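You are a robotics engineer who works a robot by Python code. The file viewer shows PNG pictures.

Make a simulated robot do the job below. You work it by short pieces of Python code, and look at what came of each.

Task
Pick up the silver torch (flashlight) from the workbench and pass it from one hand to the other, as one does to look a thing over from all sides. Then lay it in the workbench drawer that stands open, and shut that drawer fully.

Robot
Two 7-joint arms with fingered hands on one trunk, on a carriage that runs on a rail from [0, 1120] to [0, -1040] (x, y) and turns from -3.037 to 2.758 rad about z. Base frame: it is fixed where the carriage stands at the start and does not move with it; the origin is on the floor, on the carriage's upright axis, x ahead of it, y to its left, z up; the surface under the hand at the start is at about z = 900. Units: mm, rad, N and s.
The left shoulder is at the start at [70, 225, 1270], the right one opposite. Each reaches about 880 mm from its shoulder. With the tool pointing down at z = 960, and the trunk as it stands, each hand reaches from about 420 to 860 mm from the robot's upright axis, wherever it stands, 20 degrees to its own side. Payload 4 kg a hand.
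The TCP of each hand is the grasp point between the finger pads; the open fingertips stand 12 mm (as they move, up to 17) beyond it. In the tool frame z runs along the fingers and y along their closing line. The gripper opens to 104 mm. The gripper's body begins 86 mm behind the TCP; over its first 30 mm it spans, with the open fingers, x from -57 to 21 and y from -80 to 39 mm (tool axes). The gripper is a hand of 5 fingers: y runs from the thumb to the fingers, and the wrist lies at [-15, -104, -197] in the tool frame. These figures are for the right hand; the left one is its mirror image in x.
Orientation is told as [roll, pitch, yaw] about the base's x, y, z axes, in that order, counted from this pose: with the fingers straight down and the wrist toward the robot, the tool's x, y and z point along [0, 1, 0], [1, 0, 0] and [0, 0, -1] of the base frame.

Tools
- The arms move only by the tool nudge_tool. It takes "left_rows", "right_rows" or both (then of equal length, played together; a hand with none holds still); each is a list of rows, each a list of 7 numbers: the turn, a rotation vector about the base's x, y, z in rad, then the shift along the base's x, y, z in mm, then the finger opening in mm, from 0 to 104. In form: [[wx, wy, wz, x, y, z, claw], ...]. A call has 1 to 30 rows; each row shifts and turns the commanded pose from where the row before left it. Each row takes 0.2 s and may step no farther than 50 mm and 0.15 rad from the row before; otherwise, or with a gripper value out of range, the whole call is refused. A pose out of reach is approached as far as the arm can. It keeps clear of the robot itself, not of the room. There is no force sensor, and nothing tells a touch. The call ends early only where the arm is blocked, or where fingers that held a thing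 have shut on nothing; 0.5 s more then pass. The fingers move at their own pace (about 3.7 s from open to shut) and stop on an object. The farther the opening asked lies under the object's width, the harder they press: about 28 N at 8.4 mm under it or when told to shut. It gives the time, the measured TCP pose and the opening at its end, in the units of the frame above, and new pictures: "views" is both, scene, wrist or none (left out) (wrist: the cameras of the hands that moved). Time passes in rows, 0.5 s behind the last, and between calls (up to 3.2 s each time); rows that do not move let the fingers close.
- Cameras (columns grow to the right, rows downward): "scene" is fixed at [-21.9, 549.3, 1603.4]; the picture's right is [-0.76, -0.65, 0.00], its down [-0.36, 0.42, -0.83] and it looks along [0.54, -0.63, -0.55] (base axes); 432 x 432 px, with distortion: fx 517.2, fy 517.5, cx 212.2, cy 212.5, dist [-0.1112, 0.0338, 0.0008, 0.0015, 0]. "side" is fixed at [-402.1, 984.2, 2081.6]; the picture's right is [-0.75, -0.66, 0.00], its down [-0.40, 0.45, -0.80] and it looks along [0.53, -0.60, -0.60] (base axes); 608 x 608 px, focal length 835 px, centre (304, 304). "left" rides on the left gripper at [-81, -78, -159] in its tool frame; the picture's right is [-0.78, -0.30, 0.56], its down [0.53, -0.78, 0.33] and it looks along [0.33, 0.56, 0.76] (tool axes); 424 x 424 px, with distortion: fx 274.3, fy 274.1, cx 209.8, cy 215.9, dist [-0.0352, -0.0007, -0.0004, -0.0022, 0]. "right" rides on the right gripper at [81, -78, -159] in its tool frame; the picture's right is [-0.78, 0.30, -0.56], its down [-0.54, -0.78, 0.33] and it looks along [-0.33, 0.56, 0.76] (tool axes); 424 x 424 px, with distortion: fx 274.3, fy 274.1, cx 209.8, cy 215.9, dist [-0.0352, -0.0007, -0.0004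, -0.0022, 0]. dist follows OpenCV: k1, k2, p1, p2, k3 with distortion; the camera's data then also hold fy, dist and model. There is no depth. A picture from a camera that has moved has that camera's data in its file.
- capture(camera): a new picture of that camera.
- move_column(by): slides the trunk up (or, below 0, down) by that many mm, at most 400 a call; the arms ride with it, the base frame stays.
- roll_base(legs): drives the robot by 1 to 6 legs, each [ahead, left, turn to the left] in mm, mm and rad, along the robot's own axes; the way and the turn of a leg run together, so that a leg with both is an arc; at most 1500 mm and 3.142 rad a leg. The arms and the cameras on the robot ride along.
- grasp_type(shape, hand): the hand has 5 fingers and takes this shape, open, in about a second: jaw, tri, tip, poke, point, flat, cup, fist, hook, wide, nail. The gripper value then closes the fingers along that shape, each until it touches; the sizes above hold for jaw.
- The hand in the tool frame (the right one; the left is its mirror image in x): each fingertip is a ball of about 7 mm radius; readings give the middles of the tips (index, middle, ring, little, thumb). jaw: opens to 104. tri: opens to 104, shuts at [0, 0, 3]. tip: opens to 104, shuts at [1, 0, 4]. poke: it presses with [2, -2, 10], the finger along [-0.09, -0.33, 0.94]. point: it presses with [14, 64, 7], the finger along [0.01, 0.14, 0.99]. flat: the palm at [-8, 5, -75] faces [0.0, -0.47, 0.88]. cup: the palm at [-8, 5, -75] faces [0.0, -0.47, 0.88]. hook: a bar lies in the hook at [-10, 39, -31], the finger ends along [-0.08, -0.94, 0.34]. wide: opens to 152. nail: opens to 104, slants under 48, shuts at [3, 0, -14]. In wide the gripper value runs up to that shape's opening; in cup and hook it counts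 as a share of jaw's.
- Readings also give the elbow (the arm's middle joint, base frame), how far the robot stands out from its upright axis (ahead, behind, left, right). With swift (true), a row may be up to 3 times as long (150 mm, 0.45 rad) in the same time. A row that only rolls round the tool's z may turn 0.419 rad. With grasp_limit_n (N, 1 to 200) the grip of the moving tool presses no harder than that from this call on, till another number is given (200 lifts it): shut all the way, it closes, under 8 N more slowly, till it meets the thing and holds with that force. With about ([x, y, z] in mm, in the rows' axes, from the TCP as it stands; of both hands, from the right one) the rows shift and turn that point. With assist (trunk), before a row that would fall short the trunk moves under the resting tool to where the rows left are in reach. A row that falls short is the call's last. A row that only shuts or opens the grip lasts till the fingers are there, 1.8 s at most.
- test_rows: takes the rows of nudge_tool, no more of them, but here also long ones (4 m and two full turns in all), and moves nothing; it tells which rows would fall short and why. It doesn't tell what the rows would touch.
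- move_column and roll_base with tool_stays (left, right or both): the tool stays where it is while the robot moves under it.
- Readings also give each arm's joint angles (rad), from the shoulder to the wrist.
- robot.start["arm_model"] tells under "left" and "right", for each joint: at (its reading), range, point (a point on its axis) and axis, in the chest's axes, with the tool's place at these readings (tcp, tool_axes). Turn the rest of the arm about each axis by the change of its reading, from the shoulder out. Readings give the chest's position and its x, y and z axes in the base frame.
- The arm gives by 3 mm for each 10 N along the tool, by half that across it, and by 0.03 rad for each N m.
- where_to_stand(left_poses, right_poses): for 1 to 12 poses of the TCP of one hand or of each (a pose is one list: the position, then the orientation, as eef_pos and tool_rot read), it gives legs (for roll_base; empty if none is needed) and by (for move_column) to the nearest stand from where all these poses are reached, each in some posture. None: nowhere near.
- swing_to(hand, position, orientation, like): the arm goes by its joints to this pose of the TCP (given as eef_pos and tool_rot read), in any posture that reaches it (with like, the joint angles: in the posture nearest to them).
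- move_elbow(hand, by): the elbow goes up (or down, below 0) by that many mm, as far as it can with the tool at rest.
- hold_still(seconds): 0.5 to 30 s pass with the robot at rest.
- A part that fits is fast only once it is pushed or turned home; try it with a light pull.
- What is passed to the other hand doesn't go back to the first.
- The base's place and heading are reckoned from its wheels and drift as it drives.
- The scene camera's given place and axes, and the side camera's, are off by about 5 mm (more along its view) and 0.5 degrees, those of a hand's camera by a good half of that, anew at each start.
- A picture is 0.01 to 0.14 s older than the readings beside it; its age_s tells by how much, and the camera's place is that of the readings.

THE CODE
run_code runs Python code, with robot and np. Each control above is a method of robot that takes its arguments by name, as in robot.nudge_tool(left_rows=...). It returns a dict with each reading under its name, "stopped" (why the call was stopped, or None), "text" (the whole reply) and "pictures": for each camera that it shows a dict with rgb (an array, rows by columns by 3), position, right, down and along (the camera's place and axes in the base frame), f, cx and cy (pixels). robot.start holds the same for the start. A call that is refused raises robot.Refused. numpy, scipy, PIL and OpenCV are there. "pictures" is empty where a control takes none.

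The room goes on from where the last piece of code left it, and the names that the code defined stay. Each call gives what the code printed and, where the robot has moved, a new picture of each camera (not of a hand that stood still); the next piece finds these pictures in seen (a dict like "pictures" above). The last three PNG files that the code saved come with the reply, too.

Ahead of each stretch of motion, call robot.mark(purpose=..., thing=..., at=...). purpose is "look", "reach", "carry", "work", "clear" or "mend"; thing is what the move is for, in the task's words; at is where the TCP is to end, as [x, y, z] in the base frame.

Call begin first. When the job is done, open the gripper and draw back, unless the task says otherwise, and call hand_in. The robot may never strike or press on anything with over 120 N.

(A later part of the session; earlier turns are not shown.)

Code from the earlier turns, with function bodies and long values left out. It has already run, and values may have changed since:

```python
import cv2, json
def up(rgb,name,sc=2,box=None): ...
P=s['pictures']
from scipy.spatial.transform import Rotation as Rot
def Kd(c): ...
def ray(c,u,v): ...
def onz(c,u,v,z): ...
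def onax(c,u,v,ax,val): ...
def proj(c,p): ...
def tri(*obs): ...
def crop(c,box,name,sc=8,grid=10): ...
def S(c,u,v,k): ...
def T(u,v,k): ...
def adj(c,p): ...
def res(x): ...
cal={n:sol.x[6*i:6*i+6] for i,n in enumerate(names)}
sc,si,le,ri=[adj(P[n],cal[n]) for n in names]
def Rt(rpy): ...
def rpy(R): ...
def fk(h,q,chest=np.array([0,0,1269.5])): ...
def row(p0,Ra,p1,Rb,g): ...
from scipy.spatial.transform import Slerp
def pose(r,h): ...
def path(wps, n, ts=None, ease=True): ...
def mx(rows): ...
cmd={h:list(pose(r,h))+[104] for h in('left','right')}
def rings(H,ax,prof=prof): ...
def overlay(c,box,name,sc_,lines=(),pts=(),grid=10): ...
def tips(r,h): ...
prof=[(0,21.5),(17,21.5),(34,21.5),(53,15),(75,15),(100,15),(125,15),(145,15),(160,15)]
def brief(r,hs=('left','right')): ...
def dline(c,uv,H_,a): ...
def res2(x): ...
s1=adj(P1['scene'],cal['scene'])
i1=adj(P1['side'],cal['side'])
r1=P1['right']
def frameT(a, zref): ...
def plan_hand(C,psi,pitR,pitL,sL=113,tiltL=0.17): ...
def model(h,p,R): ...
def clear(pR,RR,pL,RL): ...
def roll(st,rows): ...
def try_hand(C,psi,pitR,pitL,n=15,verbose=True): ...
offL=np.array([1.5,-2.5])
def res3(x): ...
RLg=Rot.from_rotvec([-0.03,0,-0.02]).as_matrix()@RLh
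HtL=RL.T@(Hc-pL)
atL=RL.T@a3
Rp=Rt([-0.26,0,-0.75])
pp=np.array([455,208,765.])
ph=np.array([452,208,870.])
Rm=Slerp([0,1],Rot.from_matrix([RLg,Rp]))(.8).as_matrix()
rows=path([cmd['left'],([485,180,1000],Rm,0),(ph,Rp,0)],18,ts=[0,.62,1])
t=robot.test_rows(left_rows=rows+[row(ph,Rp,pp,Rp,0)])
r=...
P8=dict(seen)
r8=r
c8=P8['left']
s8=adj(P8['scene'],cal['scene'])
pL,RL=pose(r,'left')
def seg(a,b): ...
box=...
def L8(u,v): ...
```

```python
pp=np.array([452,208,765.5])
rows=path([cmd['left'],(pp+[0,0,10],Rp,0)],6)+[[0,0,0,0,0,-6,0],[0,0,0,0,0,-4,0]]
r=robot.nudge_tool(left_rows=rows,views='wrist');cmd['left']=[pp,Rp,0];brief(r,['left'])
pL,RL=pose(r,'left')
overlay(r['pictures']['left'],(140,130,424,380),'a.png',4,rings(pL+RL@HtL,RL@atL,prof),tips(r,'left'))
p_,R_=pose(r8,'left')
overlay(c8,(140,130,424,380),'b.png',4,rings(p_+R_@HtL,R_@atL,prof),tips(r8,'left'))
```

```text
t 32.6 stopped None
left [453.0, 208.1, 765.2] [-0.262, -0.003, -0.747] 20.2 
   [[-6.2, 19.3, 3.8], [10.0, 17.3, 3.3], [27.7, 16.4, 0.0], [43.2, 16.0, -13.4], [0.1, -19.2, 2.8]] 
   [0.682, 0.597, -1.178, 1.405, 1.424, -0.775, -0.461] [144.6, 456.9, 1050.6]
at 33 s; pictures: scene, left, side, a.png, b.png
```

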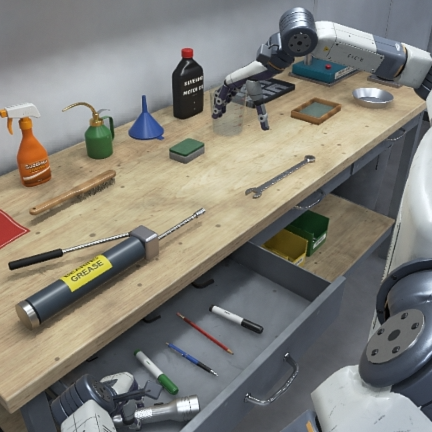

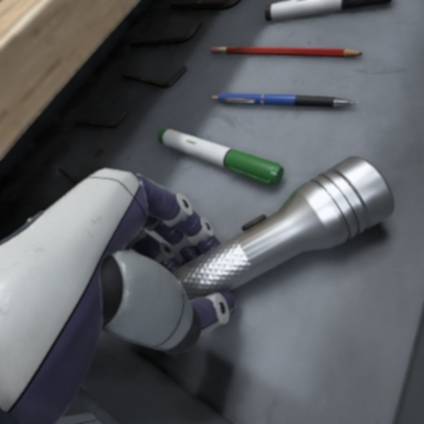

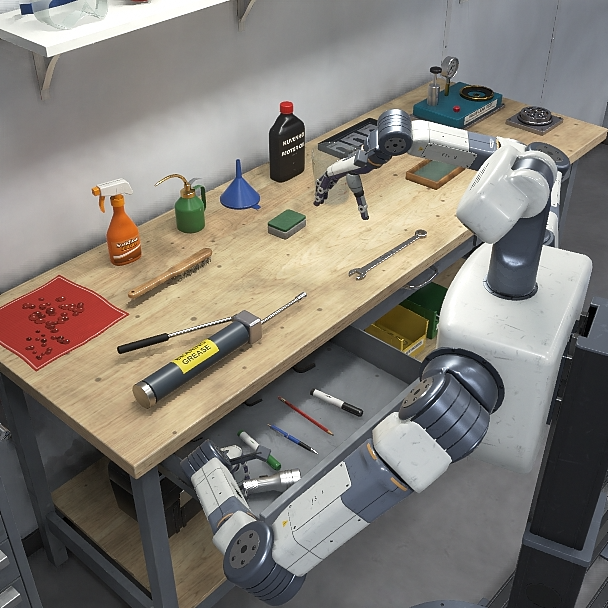

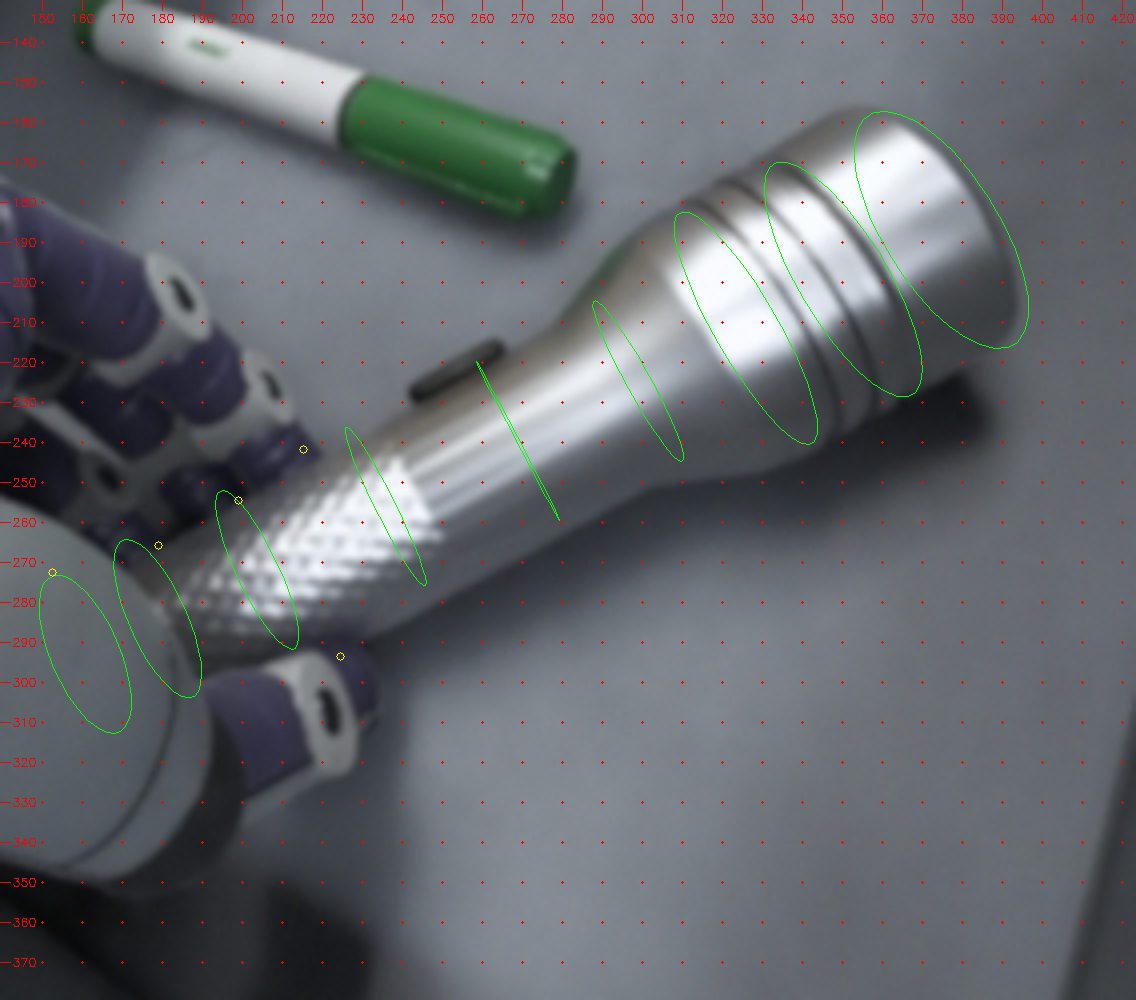

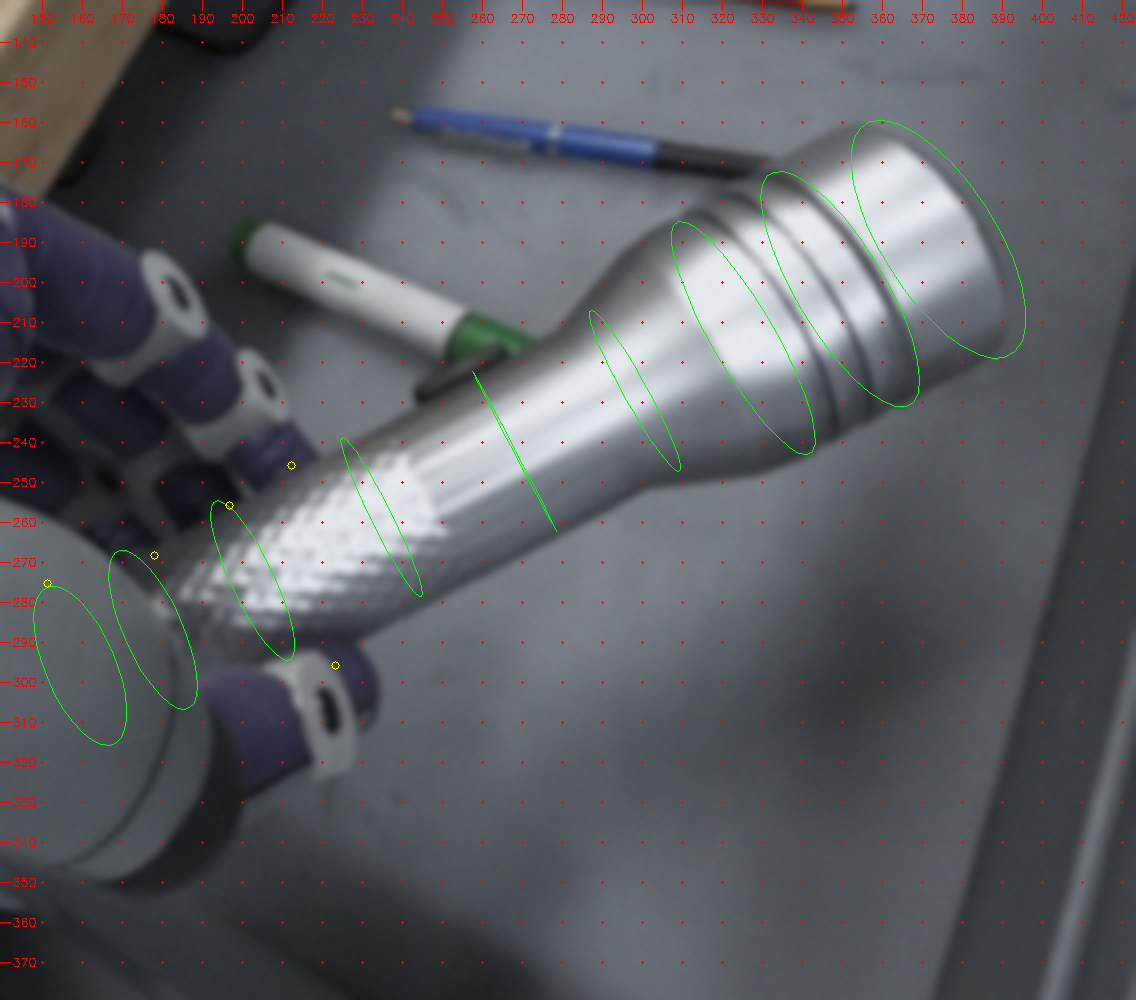

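```python
print('neighbour bottom edge',onz(si,364,329.5,730),onz(si,430,283,730),onz(sc,261,245,730),onz(sc,306,210,730),'handle foot',onz(si,431,267,781))
Rps=Rt([0,-1.2,-0.3]);ps=np.array([275,150,765.])
sl=Slerp([0,1],Rot.from_matrix([Rp,Rps]))
wps=[(pp,Rp,50),(pp+[-2,0,55],Rp,50),([415,202,900],sl(.15).as_matrix(),50),([300,178,905],sl(.5).as_matrix(),50),([262,160,845],sl(.78).as_matrix(),50),(ps,Rps,50)]
rows=path(wps,22,ts=[0,.14,.34,.6,.8,1]);print(mx(rows))
def dbox(p,lo,hi): return np.linalg.norm(np.maximum(0,np.maximum(np.array(lo)-p,p-np.array(hi))))
boxes={'front':([319,-308,729],[336,286,846]),'lwall':([335,274,740],[600,284,833]),'bench':([551,-1500,860],[1200,392,902]),'handle':([268,-92,770],[321,60,792])}
def env(p,R,bx=boxes):
    M=model('left',p,R)+[(p+R@np.array(c),9,'tip') for c in([-6,33,4],[11,33,4],[27,33,0],[43,33,-12],[0,-35,3])]
    return min((round(dbox(c,*b)-rr),n,k) for c,rr,n in M for k,b in bx.items())
print([env(*a) for a in roll(cmd['left'],rows)])
Rpe=Rt([0,-1.2,-0.2]);pe=np.array([560,150,765.])
t=robot.test_rows(left_rows=rows+[row(ps,Rps,pe,Rpe,50)]);print(t['text'])
if 'every row is in reach' in t['text'] and min(env(*a)[0] for a in roll(cmd['left'],rows))>=15:
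    robot.mark(purpose='clear',thing='silver torch',at=[415,202,900])
    r=robot.nudge_tool(left_rows=[[0]*6+[50]]+rows[:8],views='wrist');brief(r,['left']);up(r['pictures']['left']['rgb'],'a.png',2)
    if r['stopped'] is None and r['left_grip_width']>40:
        robot.mark(purpose='reach',thing='workbench drawer',at=[float(v) for v in ps])
        r=robot.nudge_tool(left_rows=rows[8:]);brief(r,['left']);cmd['left']=[ps,Rps,50]
```

```text
neighbour bottom edge [ 619.087 -396.06   730.   ] [ 611.447 -684.331  730.   ] [ 620.543 -406.436  730.   ] [ 621.554 -640.907  730.   ] handle foot [ 615.537 -687.082  781.   ]
(np.float64(0.104), np.float64(30.8))
[(14, 'palm2', 'lwall'), (17, 'knuck', 'bench'), (17, 'knuck', 'bench'), (18, 'knuck', 'bench'), (23, 'knuck', 'bench'), (40, 'knuck', 'bench'), (57, 'tip', 'lwall'), (61, 'tip', 'front'), (48, 'tip', 'front'), (35, 'tip', 'front'), (32, 'tip', 'front'), (40, 'tip', 'front'), (49, 'tip', 'front'), (54, 'tip', 'front'), (45, 'tip', 'front'), (34, 'tip', 'front'), (25, 'tip', 'front'), (22, 'tip', 'front'), (22, 'tip', 'front'), (21, 'tip', 'front'), (19, 'tip', 'front'), (16, 'tip', 'front')]
every row is in reach
left fingertips at the last pose, as now bent (base frame): [[570.0, 141.0, 781.0], [573.0, 158.0, 779.0], [573.0, 176.0, 779.0], [564.0, 193.0, 784.0], [557.0, 151.0, 746.0]]
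at 35 s; pictures: scene, side
```

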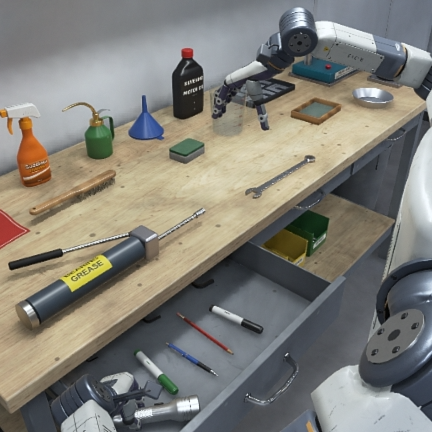

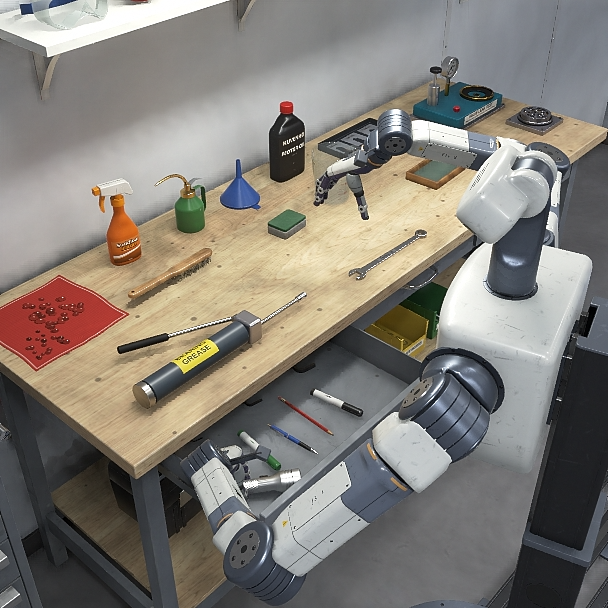

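```python
print('bench underside',onax(*S(si,272,957,2),0,550),onax(s1,200,277,0,553))
Rps=Rt([0,-1.03,-0.3]);ps=np.array([270,150,756.])
sl=Slerp([0,1],Rot.from_matrix([Rp,Rps]))
wps=[(pp,Rp,50),(pp+[-3,0,55],Rp,50),([415,202,897],sl(.15).as_matrix(),50),([300,178,902],sl(.5).as_matrix(),50),([260,160,842],sl(.78).as_matrix(),50),(ps,Rps,50)]
rows=path(wps,20,ts=[0,.14,.34,.6,.8,1]);print(mx(rows))
ev=[env(*a) for a in roll(cmd['left'],rows)];print(ev)
Rpe=Rt([0,-1.03,-0.2]);pe=np.array([598,150,756.]);print(env(pe,Rpe,{'bench':boxes['bench']}))
t=robot.test_rows(left_rows=rows+[row(ps,Rps,pe,Rpe,50),[0,0,0,12,0,0,50]]);print(t['text'])
if 'every row is in reach' in t['text'] and min(ev)[0]>=12:
    robot.mark(purpose='clear',thing='silver torch',at=[415,202,897])
    r=robot.nudge_tool(left_rows=[[0]*6+[50]]+rows[:7],views='wrist');brief(r,['left']);up(r['pictures']['left']['rgb'],'a.png',2)
    if r['stopped'] is None and r['left_grip_width']>40:
        robot.mark(purpose='reach',thing='workbench drawer',at=[float(v) for v in ps])
        r=robot.nudge_tool(left_rows=rows[7:]);brief(r,['left']);cmd['left']=[ps,Rps,50]
```

```text
bench underside [550.    394.911 875.651] [553.    -79.509 864.254]
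(np.float64(0.101), np.float64(33.7))
[(15, 'palm2', 'lwall'), (17, 'knuck', 'bench'), (18, 'knuck', 'bench'), (20, 'knuck', 'bench'), (31, 'knuck', 'bench'), (50, 'tip', 'lwall'), (62, 'tip', 'front'), (50, 'tip', 'front'), (34, 'tip', 'front'), (31, 'tip', 'front'), (41, 'tip', 'front'), (52, 'tip', 'front'), (48, 'tip', 'front'), (35, 'tip', 'front'), (24, 'tip', 'front'), (20, 'tip', 'front'), (20, 'tip', 'front'), (20, 'tip', 'front'), (18, 'tip', 'front'), (16, 'tip', 'front')]
(2, 'knuck', 'bench')
every row is in reach
left fingertips at the last pose, as now bent (base frame): [[623.0, 140.0, 770.0], [624.0, 157.0, 768.0], [625.0, 175.0, 769.0], [616.0, 192.0, 775.0], [604.0, 150.0, 738.0]]
t 40.5 stopped None
left [421.0, 203.3, 894.4] [-0.204, -0.13, -0.678] 50.2 
   [[-5.7, 31.6, 3.6], [10.8, 32.3, 4.1], [27.7, 31.5, -0.3], [42.5, 34.1, -12.0], [-0.7, -33.3, 3.1]] 
   [0.705, 0.852, -1.115, 1.92, 1.22, -0.756, -0.045] [98.7, 512.9, 1093.1]
t 43.9 stopped None
left [271.5, 149.1, 754.4] [-0.008, -1.03, -0.291] 50.2 
   [[-5.7, 31.6, 3.6], [10.8, 32.3, 4.1], [27.7, 31.5, -0.3], [42.5, 34.1, -12.0], [-0.7, -33.3, 3.1]] 
   [-0.586, 0.229, -0.326, 1.525, -0.241, 0.791, 0.195] [-169.9, 262.6, 982.0]
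at 44 s; pictures: scene, left, side, a.png
```

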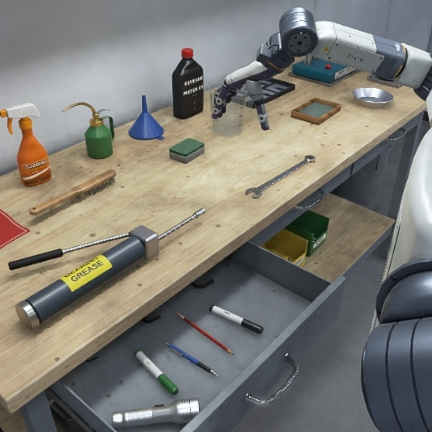

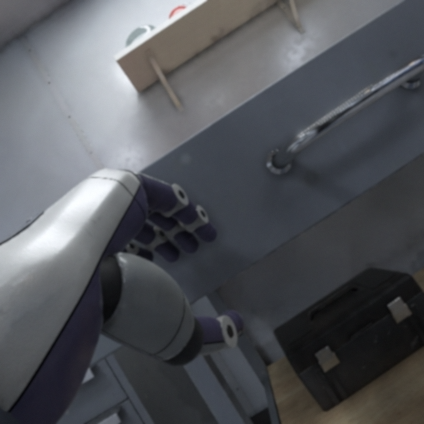

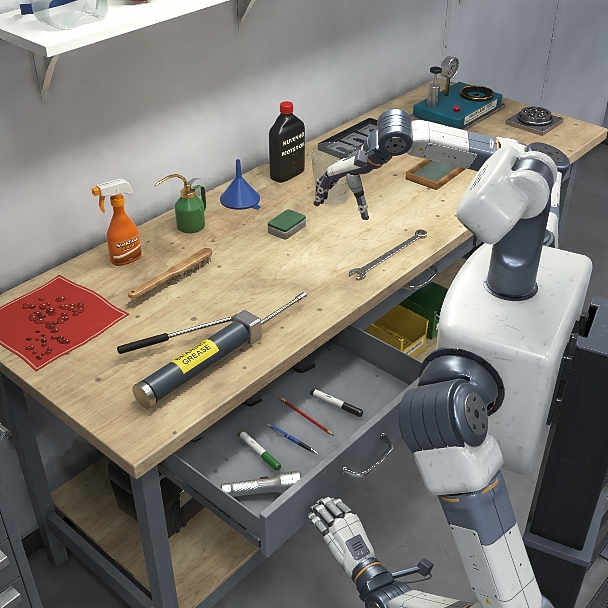

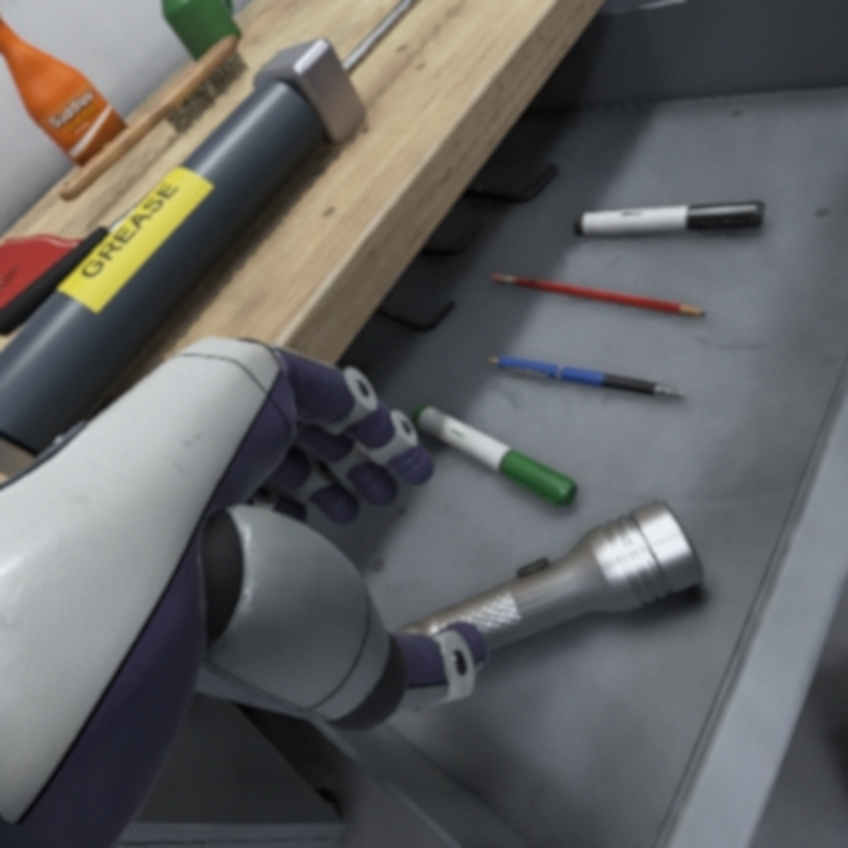

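```python
P9=dict(seen);r9=r;c9=P9['left']
foot,e=tri((c9,279.5+offL[0],161+offL[1]),(s1,246,398),(i1,342.5,470));print('handle foot',foot,e)
print('lower edge',onax(c9,300,236,0,foot[0]),'upper',onax(c9,250,103,0,foot[0]))
p1=np.array([565,150,754.])
xs=[8,7,6,7,10,14,18]+[20]*9+[17,13,9,6];print(sum(xs),len(xs))
dv=Rot.from_matrix(Rpe@Rps.T).as_rotvec()
rows=[[float(v) for v in list(dv*x/sum(xs))+list((p1-ps)*x/sum(xs))]+[50] for x in xs]
robot.mark(purpose='work',thing='workbench drawer',at=[595,150,754])
r=robot.nudge_tool(left_rows=rows);brief(r,['left']);cmd['left']=[p1,Rpe,50];print(tips(r,'left'))
```

```text
handle foot [314.377  59.204 796.614] [3.5, 0.8, 2.8]
lower edge [314.377  79.036 734.448] upper [314.377  50.838 853.93 ]
295 20
t 49.3 stopped None
left [564.8, 148.6, 753.7] [-0.008, -1.036, -0.199] 50.0 
   [[-5.7, 31.6, 3.6], [10.8, 32.3, 4.1], [27.6, 33.0, 0.2], [42.5, 34.1, -12.0], [-0.7, -33.3, 3.1]] 
   [0.161, -0.024, -0.407, 0.908, -0.106, 0.623, 0.138] [81.3, 238.5, 938.8]
[[582.453 139.196 779.076]
 [586.596 155.188 779.356]
 [587.098 172.256 781.878]
 [580.423 188.901 788.981]
 [550.63  150.718 723.473]]
at 50 s; pictures: scene, left, side
```

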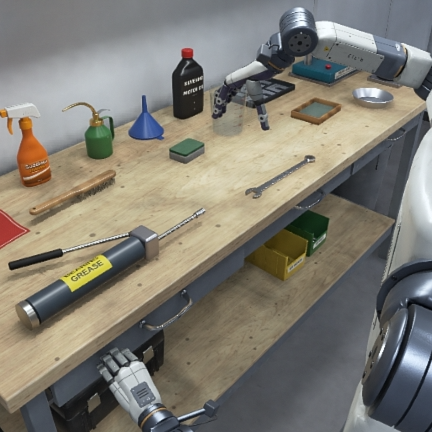

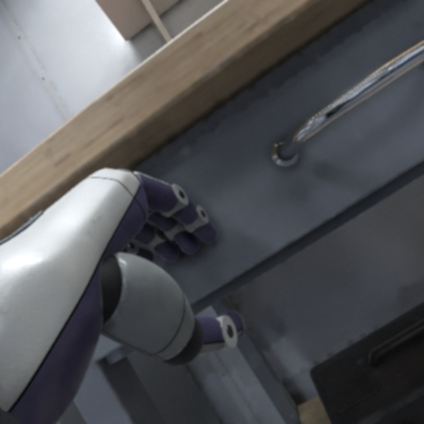

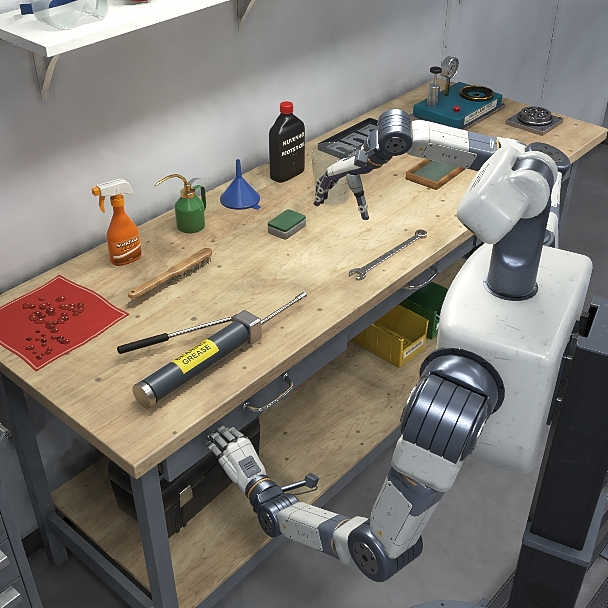

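```python
P10=dict(seen);r10=r
def edgex(c,y0,y1,z=730,xr=(575,650)):
    g=np.asarray(c['rgb']).astype(np.float32);xs=np.arange(xr[0],xr[1],1.);pr_=[]
    for x in xs:
        uv=proj(c,np.array([[x,y,z] for y in np.linspace(y0,y1,40)])).astype(np.float32)
        pr_.append(cv2.remap(g,uv[None,:,0],uv[None,:,1],cv2.INTER_LINEAR)[0].mean(0))
    pr_=np.array(pr_);d=np.abs(np.gradient(pr_[:,0]-pr_[:,2]));i=d.argmax();sl_=slice(max(0,i-6),i+7)
    return round(float((xs[sl_]*d[sl_]).sum()/d[sl_].sum()),1)
def steps(Q):
    for n in('scene','side'):
        c=adj(Q[n],cal[n]);print(n,[edgex(c,*yy) for yy in((-120,-200),(-200,-290),(-410,-520),(-800,-900))])
steps(P10)
crop(P10['scene'],(180,170,360,310),'a.png',6)
crop(P10['side'],(290,250,470,390),'b.png',6)
crop(P10['side'],(120,400,280,520),'c.png',6)
```

```text
scene [604.1, 604.1, 620.8, 621.2]
side [603.8, 603.4, 620.0, 620.1]
at 50 s; pictures: a.png, b.png, c.png
```

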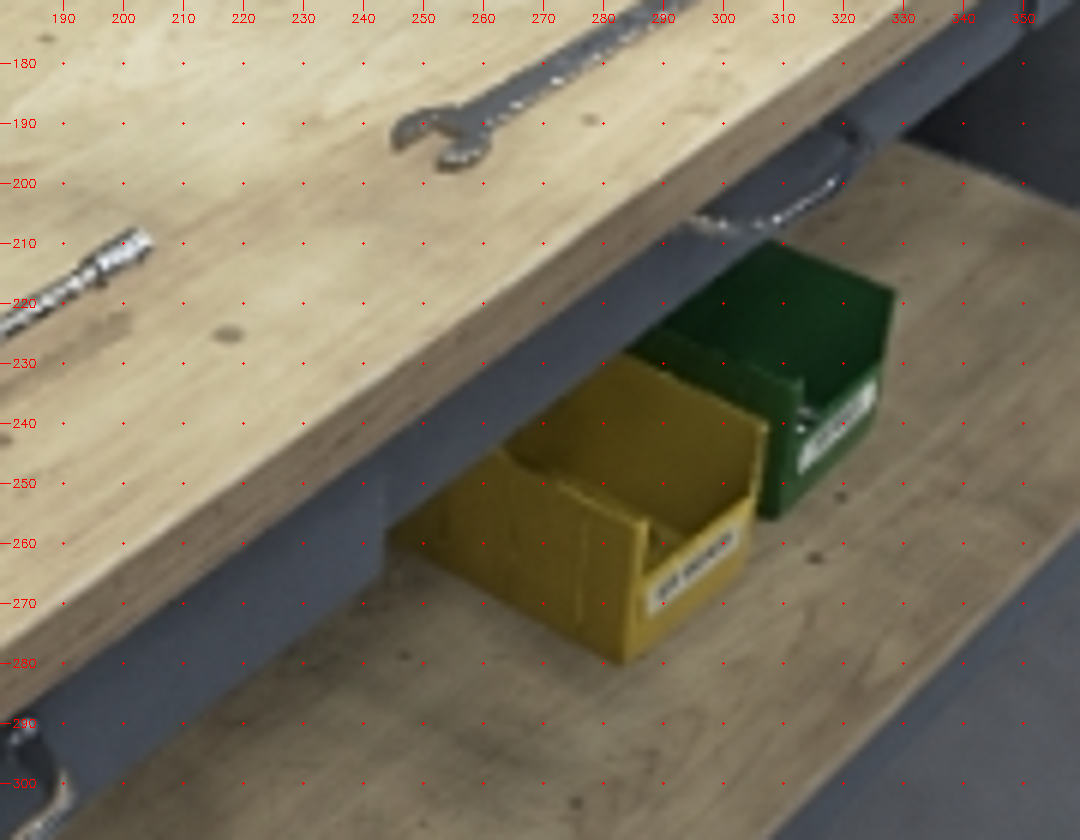

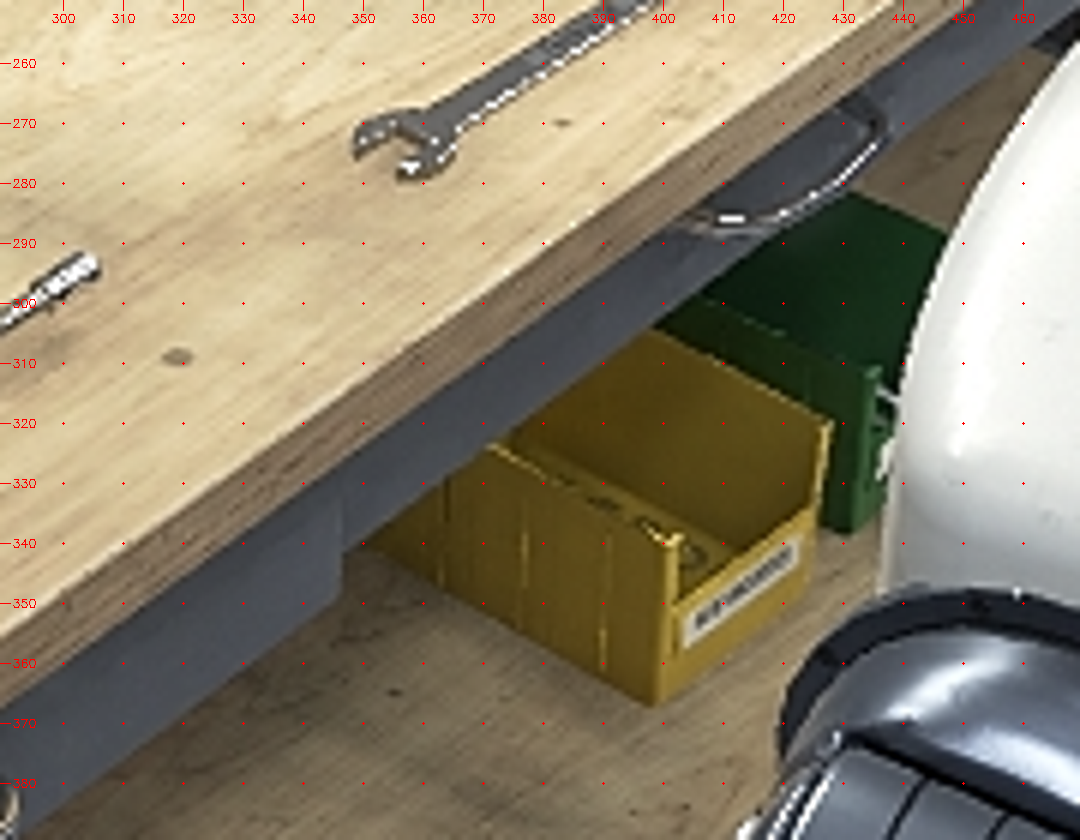

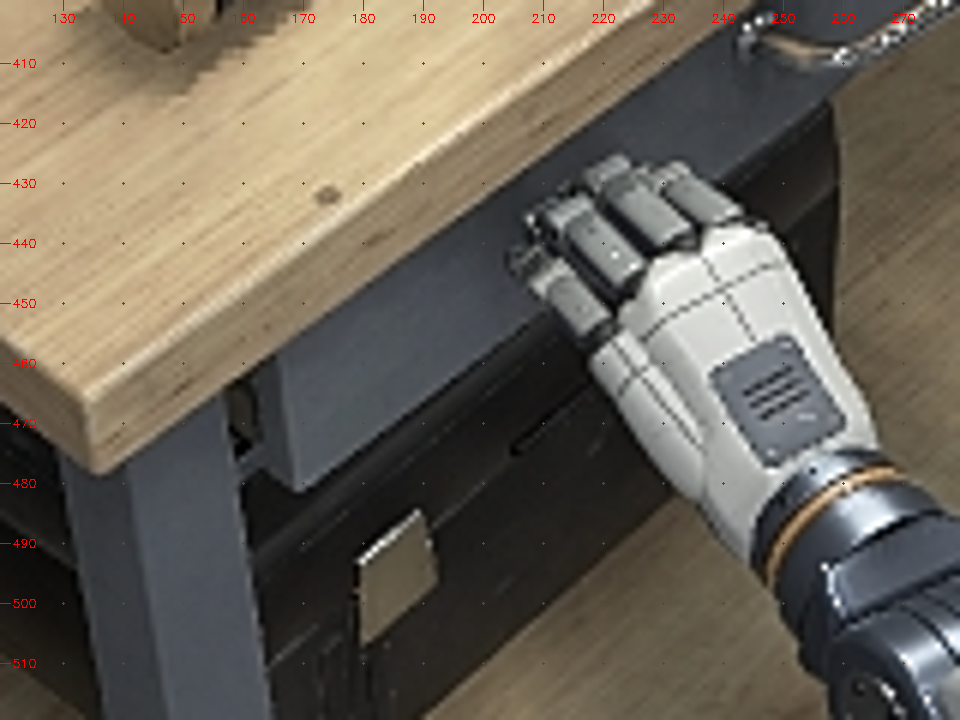

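```python
rows=[[0,0,0,x,0,0,50] for x in (4,6,5,4,2,2)]
r=robot.nudge_tool(left_rows=rows);brief(r,['left']);cmd['left'][0]=cmd['left'][0]+[23,0,0];print(cmd['left'][0],tips(r,'left'))
Q={n:robot.capture(camera=n)['pictures'][n] for n in('scene','side')};steps(Q)
crop(Q['side'],(290,250,470,390),'b.png',6)
```

```text
t 53.2 stopped None
left [584.5, 150.8, 754.2] [0.001, -1.04, -0.199] 49.1 
   [[-5.7, 31.6, 3.6], [11.0, 30.4, 2.8], [27.5, 29.8, -0.2], [42.5, 34.1, -12.0], [-0.7, -33.3, 3.1]] 
   [0.246, -0.017, -0.499, 0.808, 0.056, 0.648, 0.056] [106.3, 249.4, 943.7]
[588. 150. 754.] [[602.103 141.439 779.627]
 [604.118 158.068 779.005]
 [604.532 174.814 780.015]
 [599.64  191.09  789.704]
 [570.459 152.921 723.912]]
scene [620.9, 620.9, 620.8, 621.8]
side [620.3, 620.6, 620.0, 620.2]
at 54 s; pictures: scene, left, side, b.png
```

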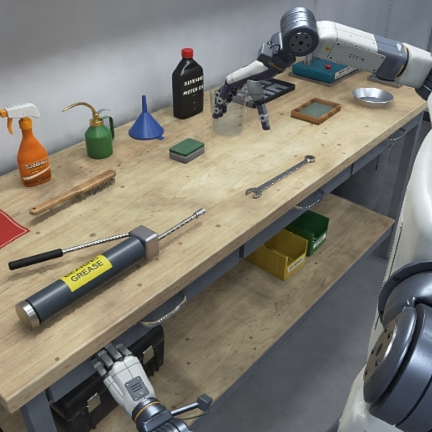

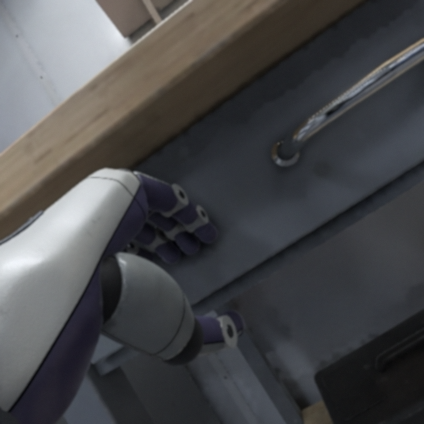

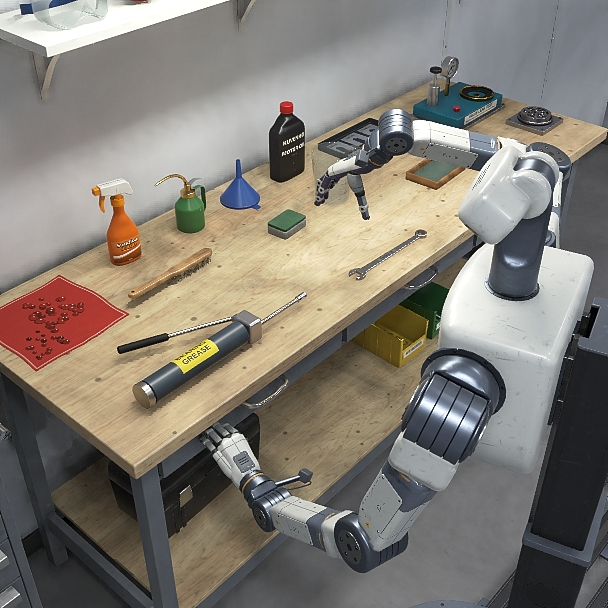

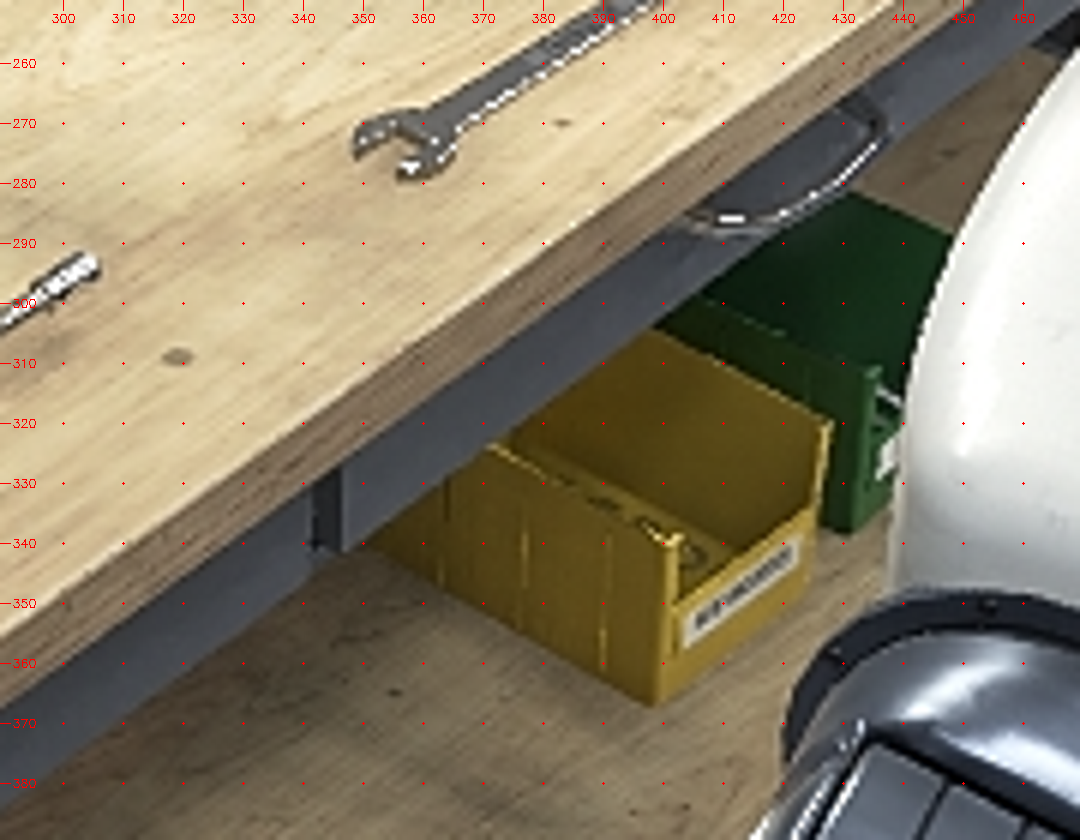

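```python
pf=np.array([410,190,800.])
rows=path([cmd['left'],([490,165,758],Rpe,62),(pf,Rpe,104)],10,ts=[0,.5,1]);print(mx(rows))
robot.mark(purpose='clear',thing='workbench drawer',at=[float(v) for v in pf])
r=robot.nudge_tool(left_rows=rows);brief(r)
Q={n:robot.capture(camera=n)['pictures'][n] for n in('scene','side')};steps(Q)
up(np.hstack([P['side']['rgb'],Q['side']['rgb']]),'a.png',1.3)
```

```text
(np.float64(0.0), np.float64(23.0))
t 57.4 stopped None
left [409.7, 189.2, 799.3] [-0.006, -1.029, -0.196] 97.2 
   [[-5.6, 58.7, 2.8], [11.6, 59.0, 3.7], [27.9, 59.3, 1.0], [42.6, 53.9, -18.0], [0.1, -58.7, 1.2]] 
   [-0.293, 0.279, -0.431, 1.571, 0.077, 0.485, 0.051] [-92.2, 297.9, 949.1]
right [598.0, -259.7, 1161.2] [0.053, 0.001, 0.151] 96.6 
   [[5.9, 59.4, 1.8], [-11.1, 59.4, 3.9], [-29.0, 60.2, 0.5], [-42.4, 57.7, -19.6], [-0.4, -59.3, 2.3]] 
   [1.381, 1.463, -1.089, 1.981, -1.817, 1.297, -2.48] [270.1, -508.8, 1269.5]
scene [621.0, 621.0, 620.8, 621.8]
side [620.4, 620.6, 620.0, 620.1]
at 58 s; pictures: scene, left, side, a.png
```

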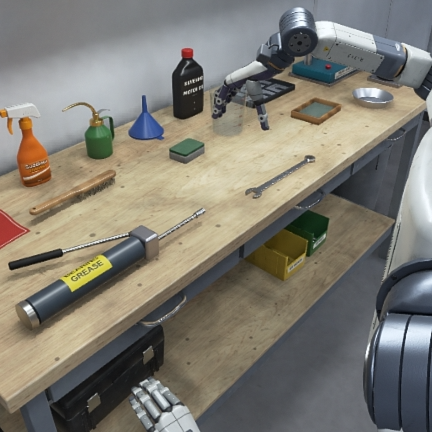

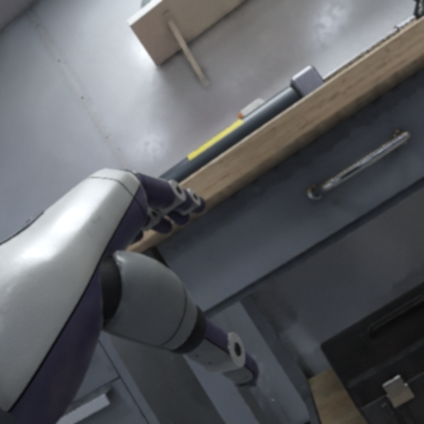

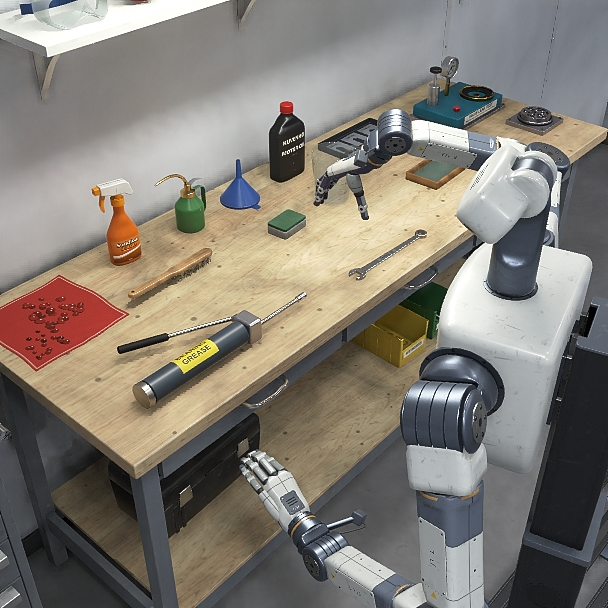

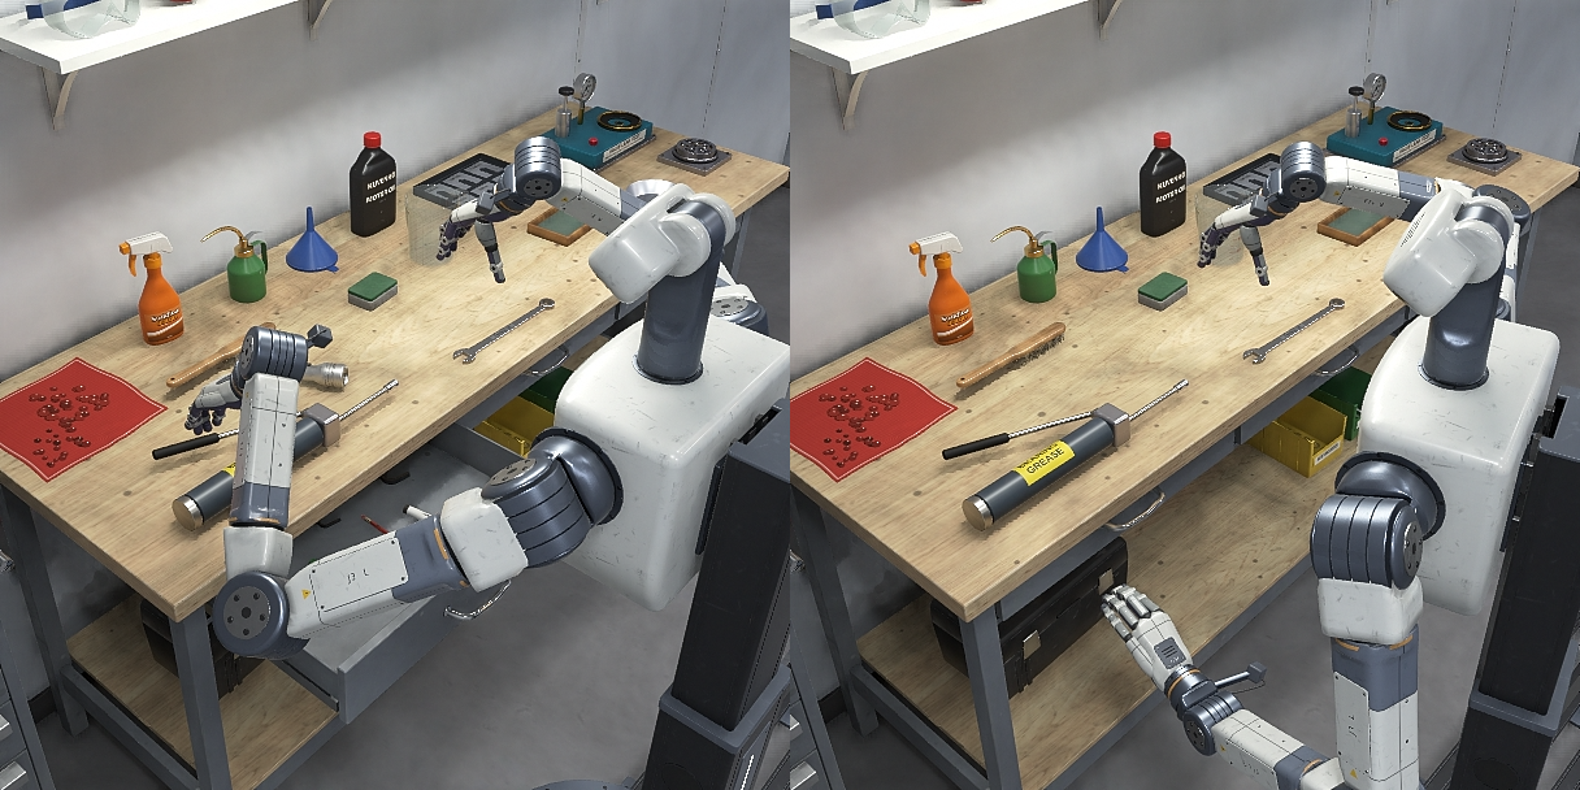

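Request:
hand_in()

```text
Handed in.
```

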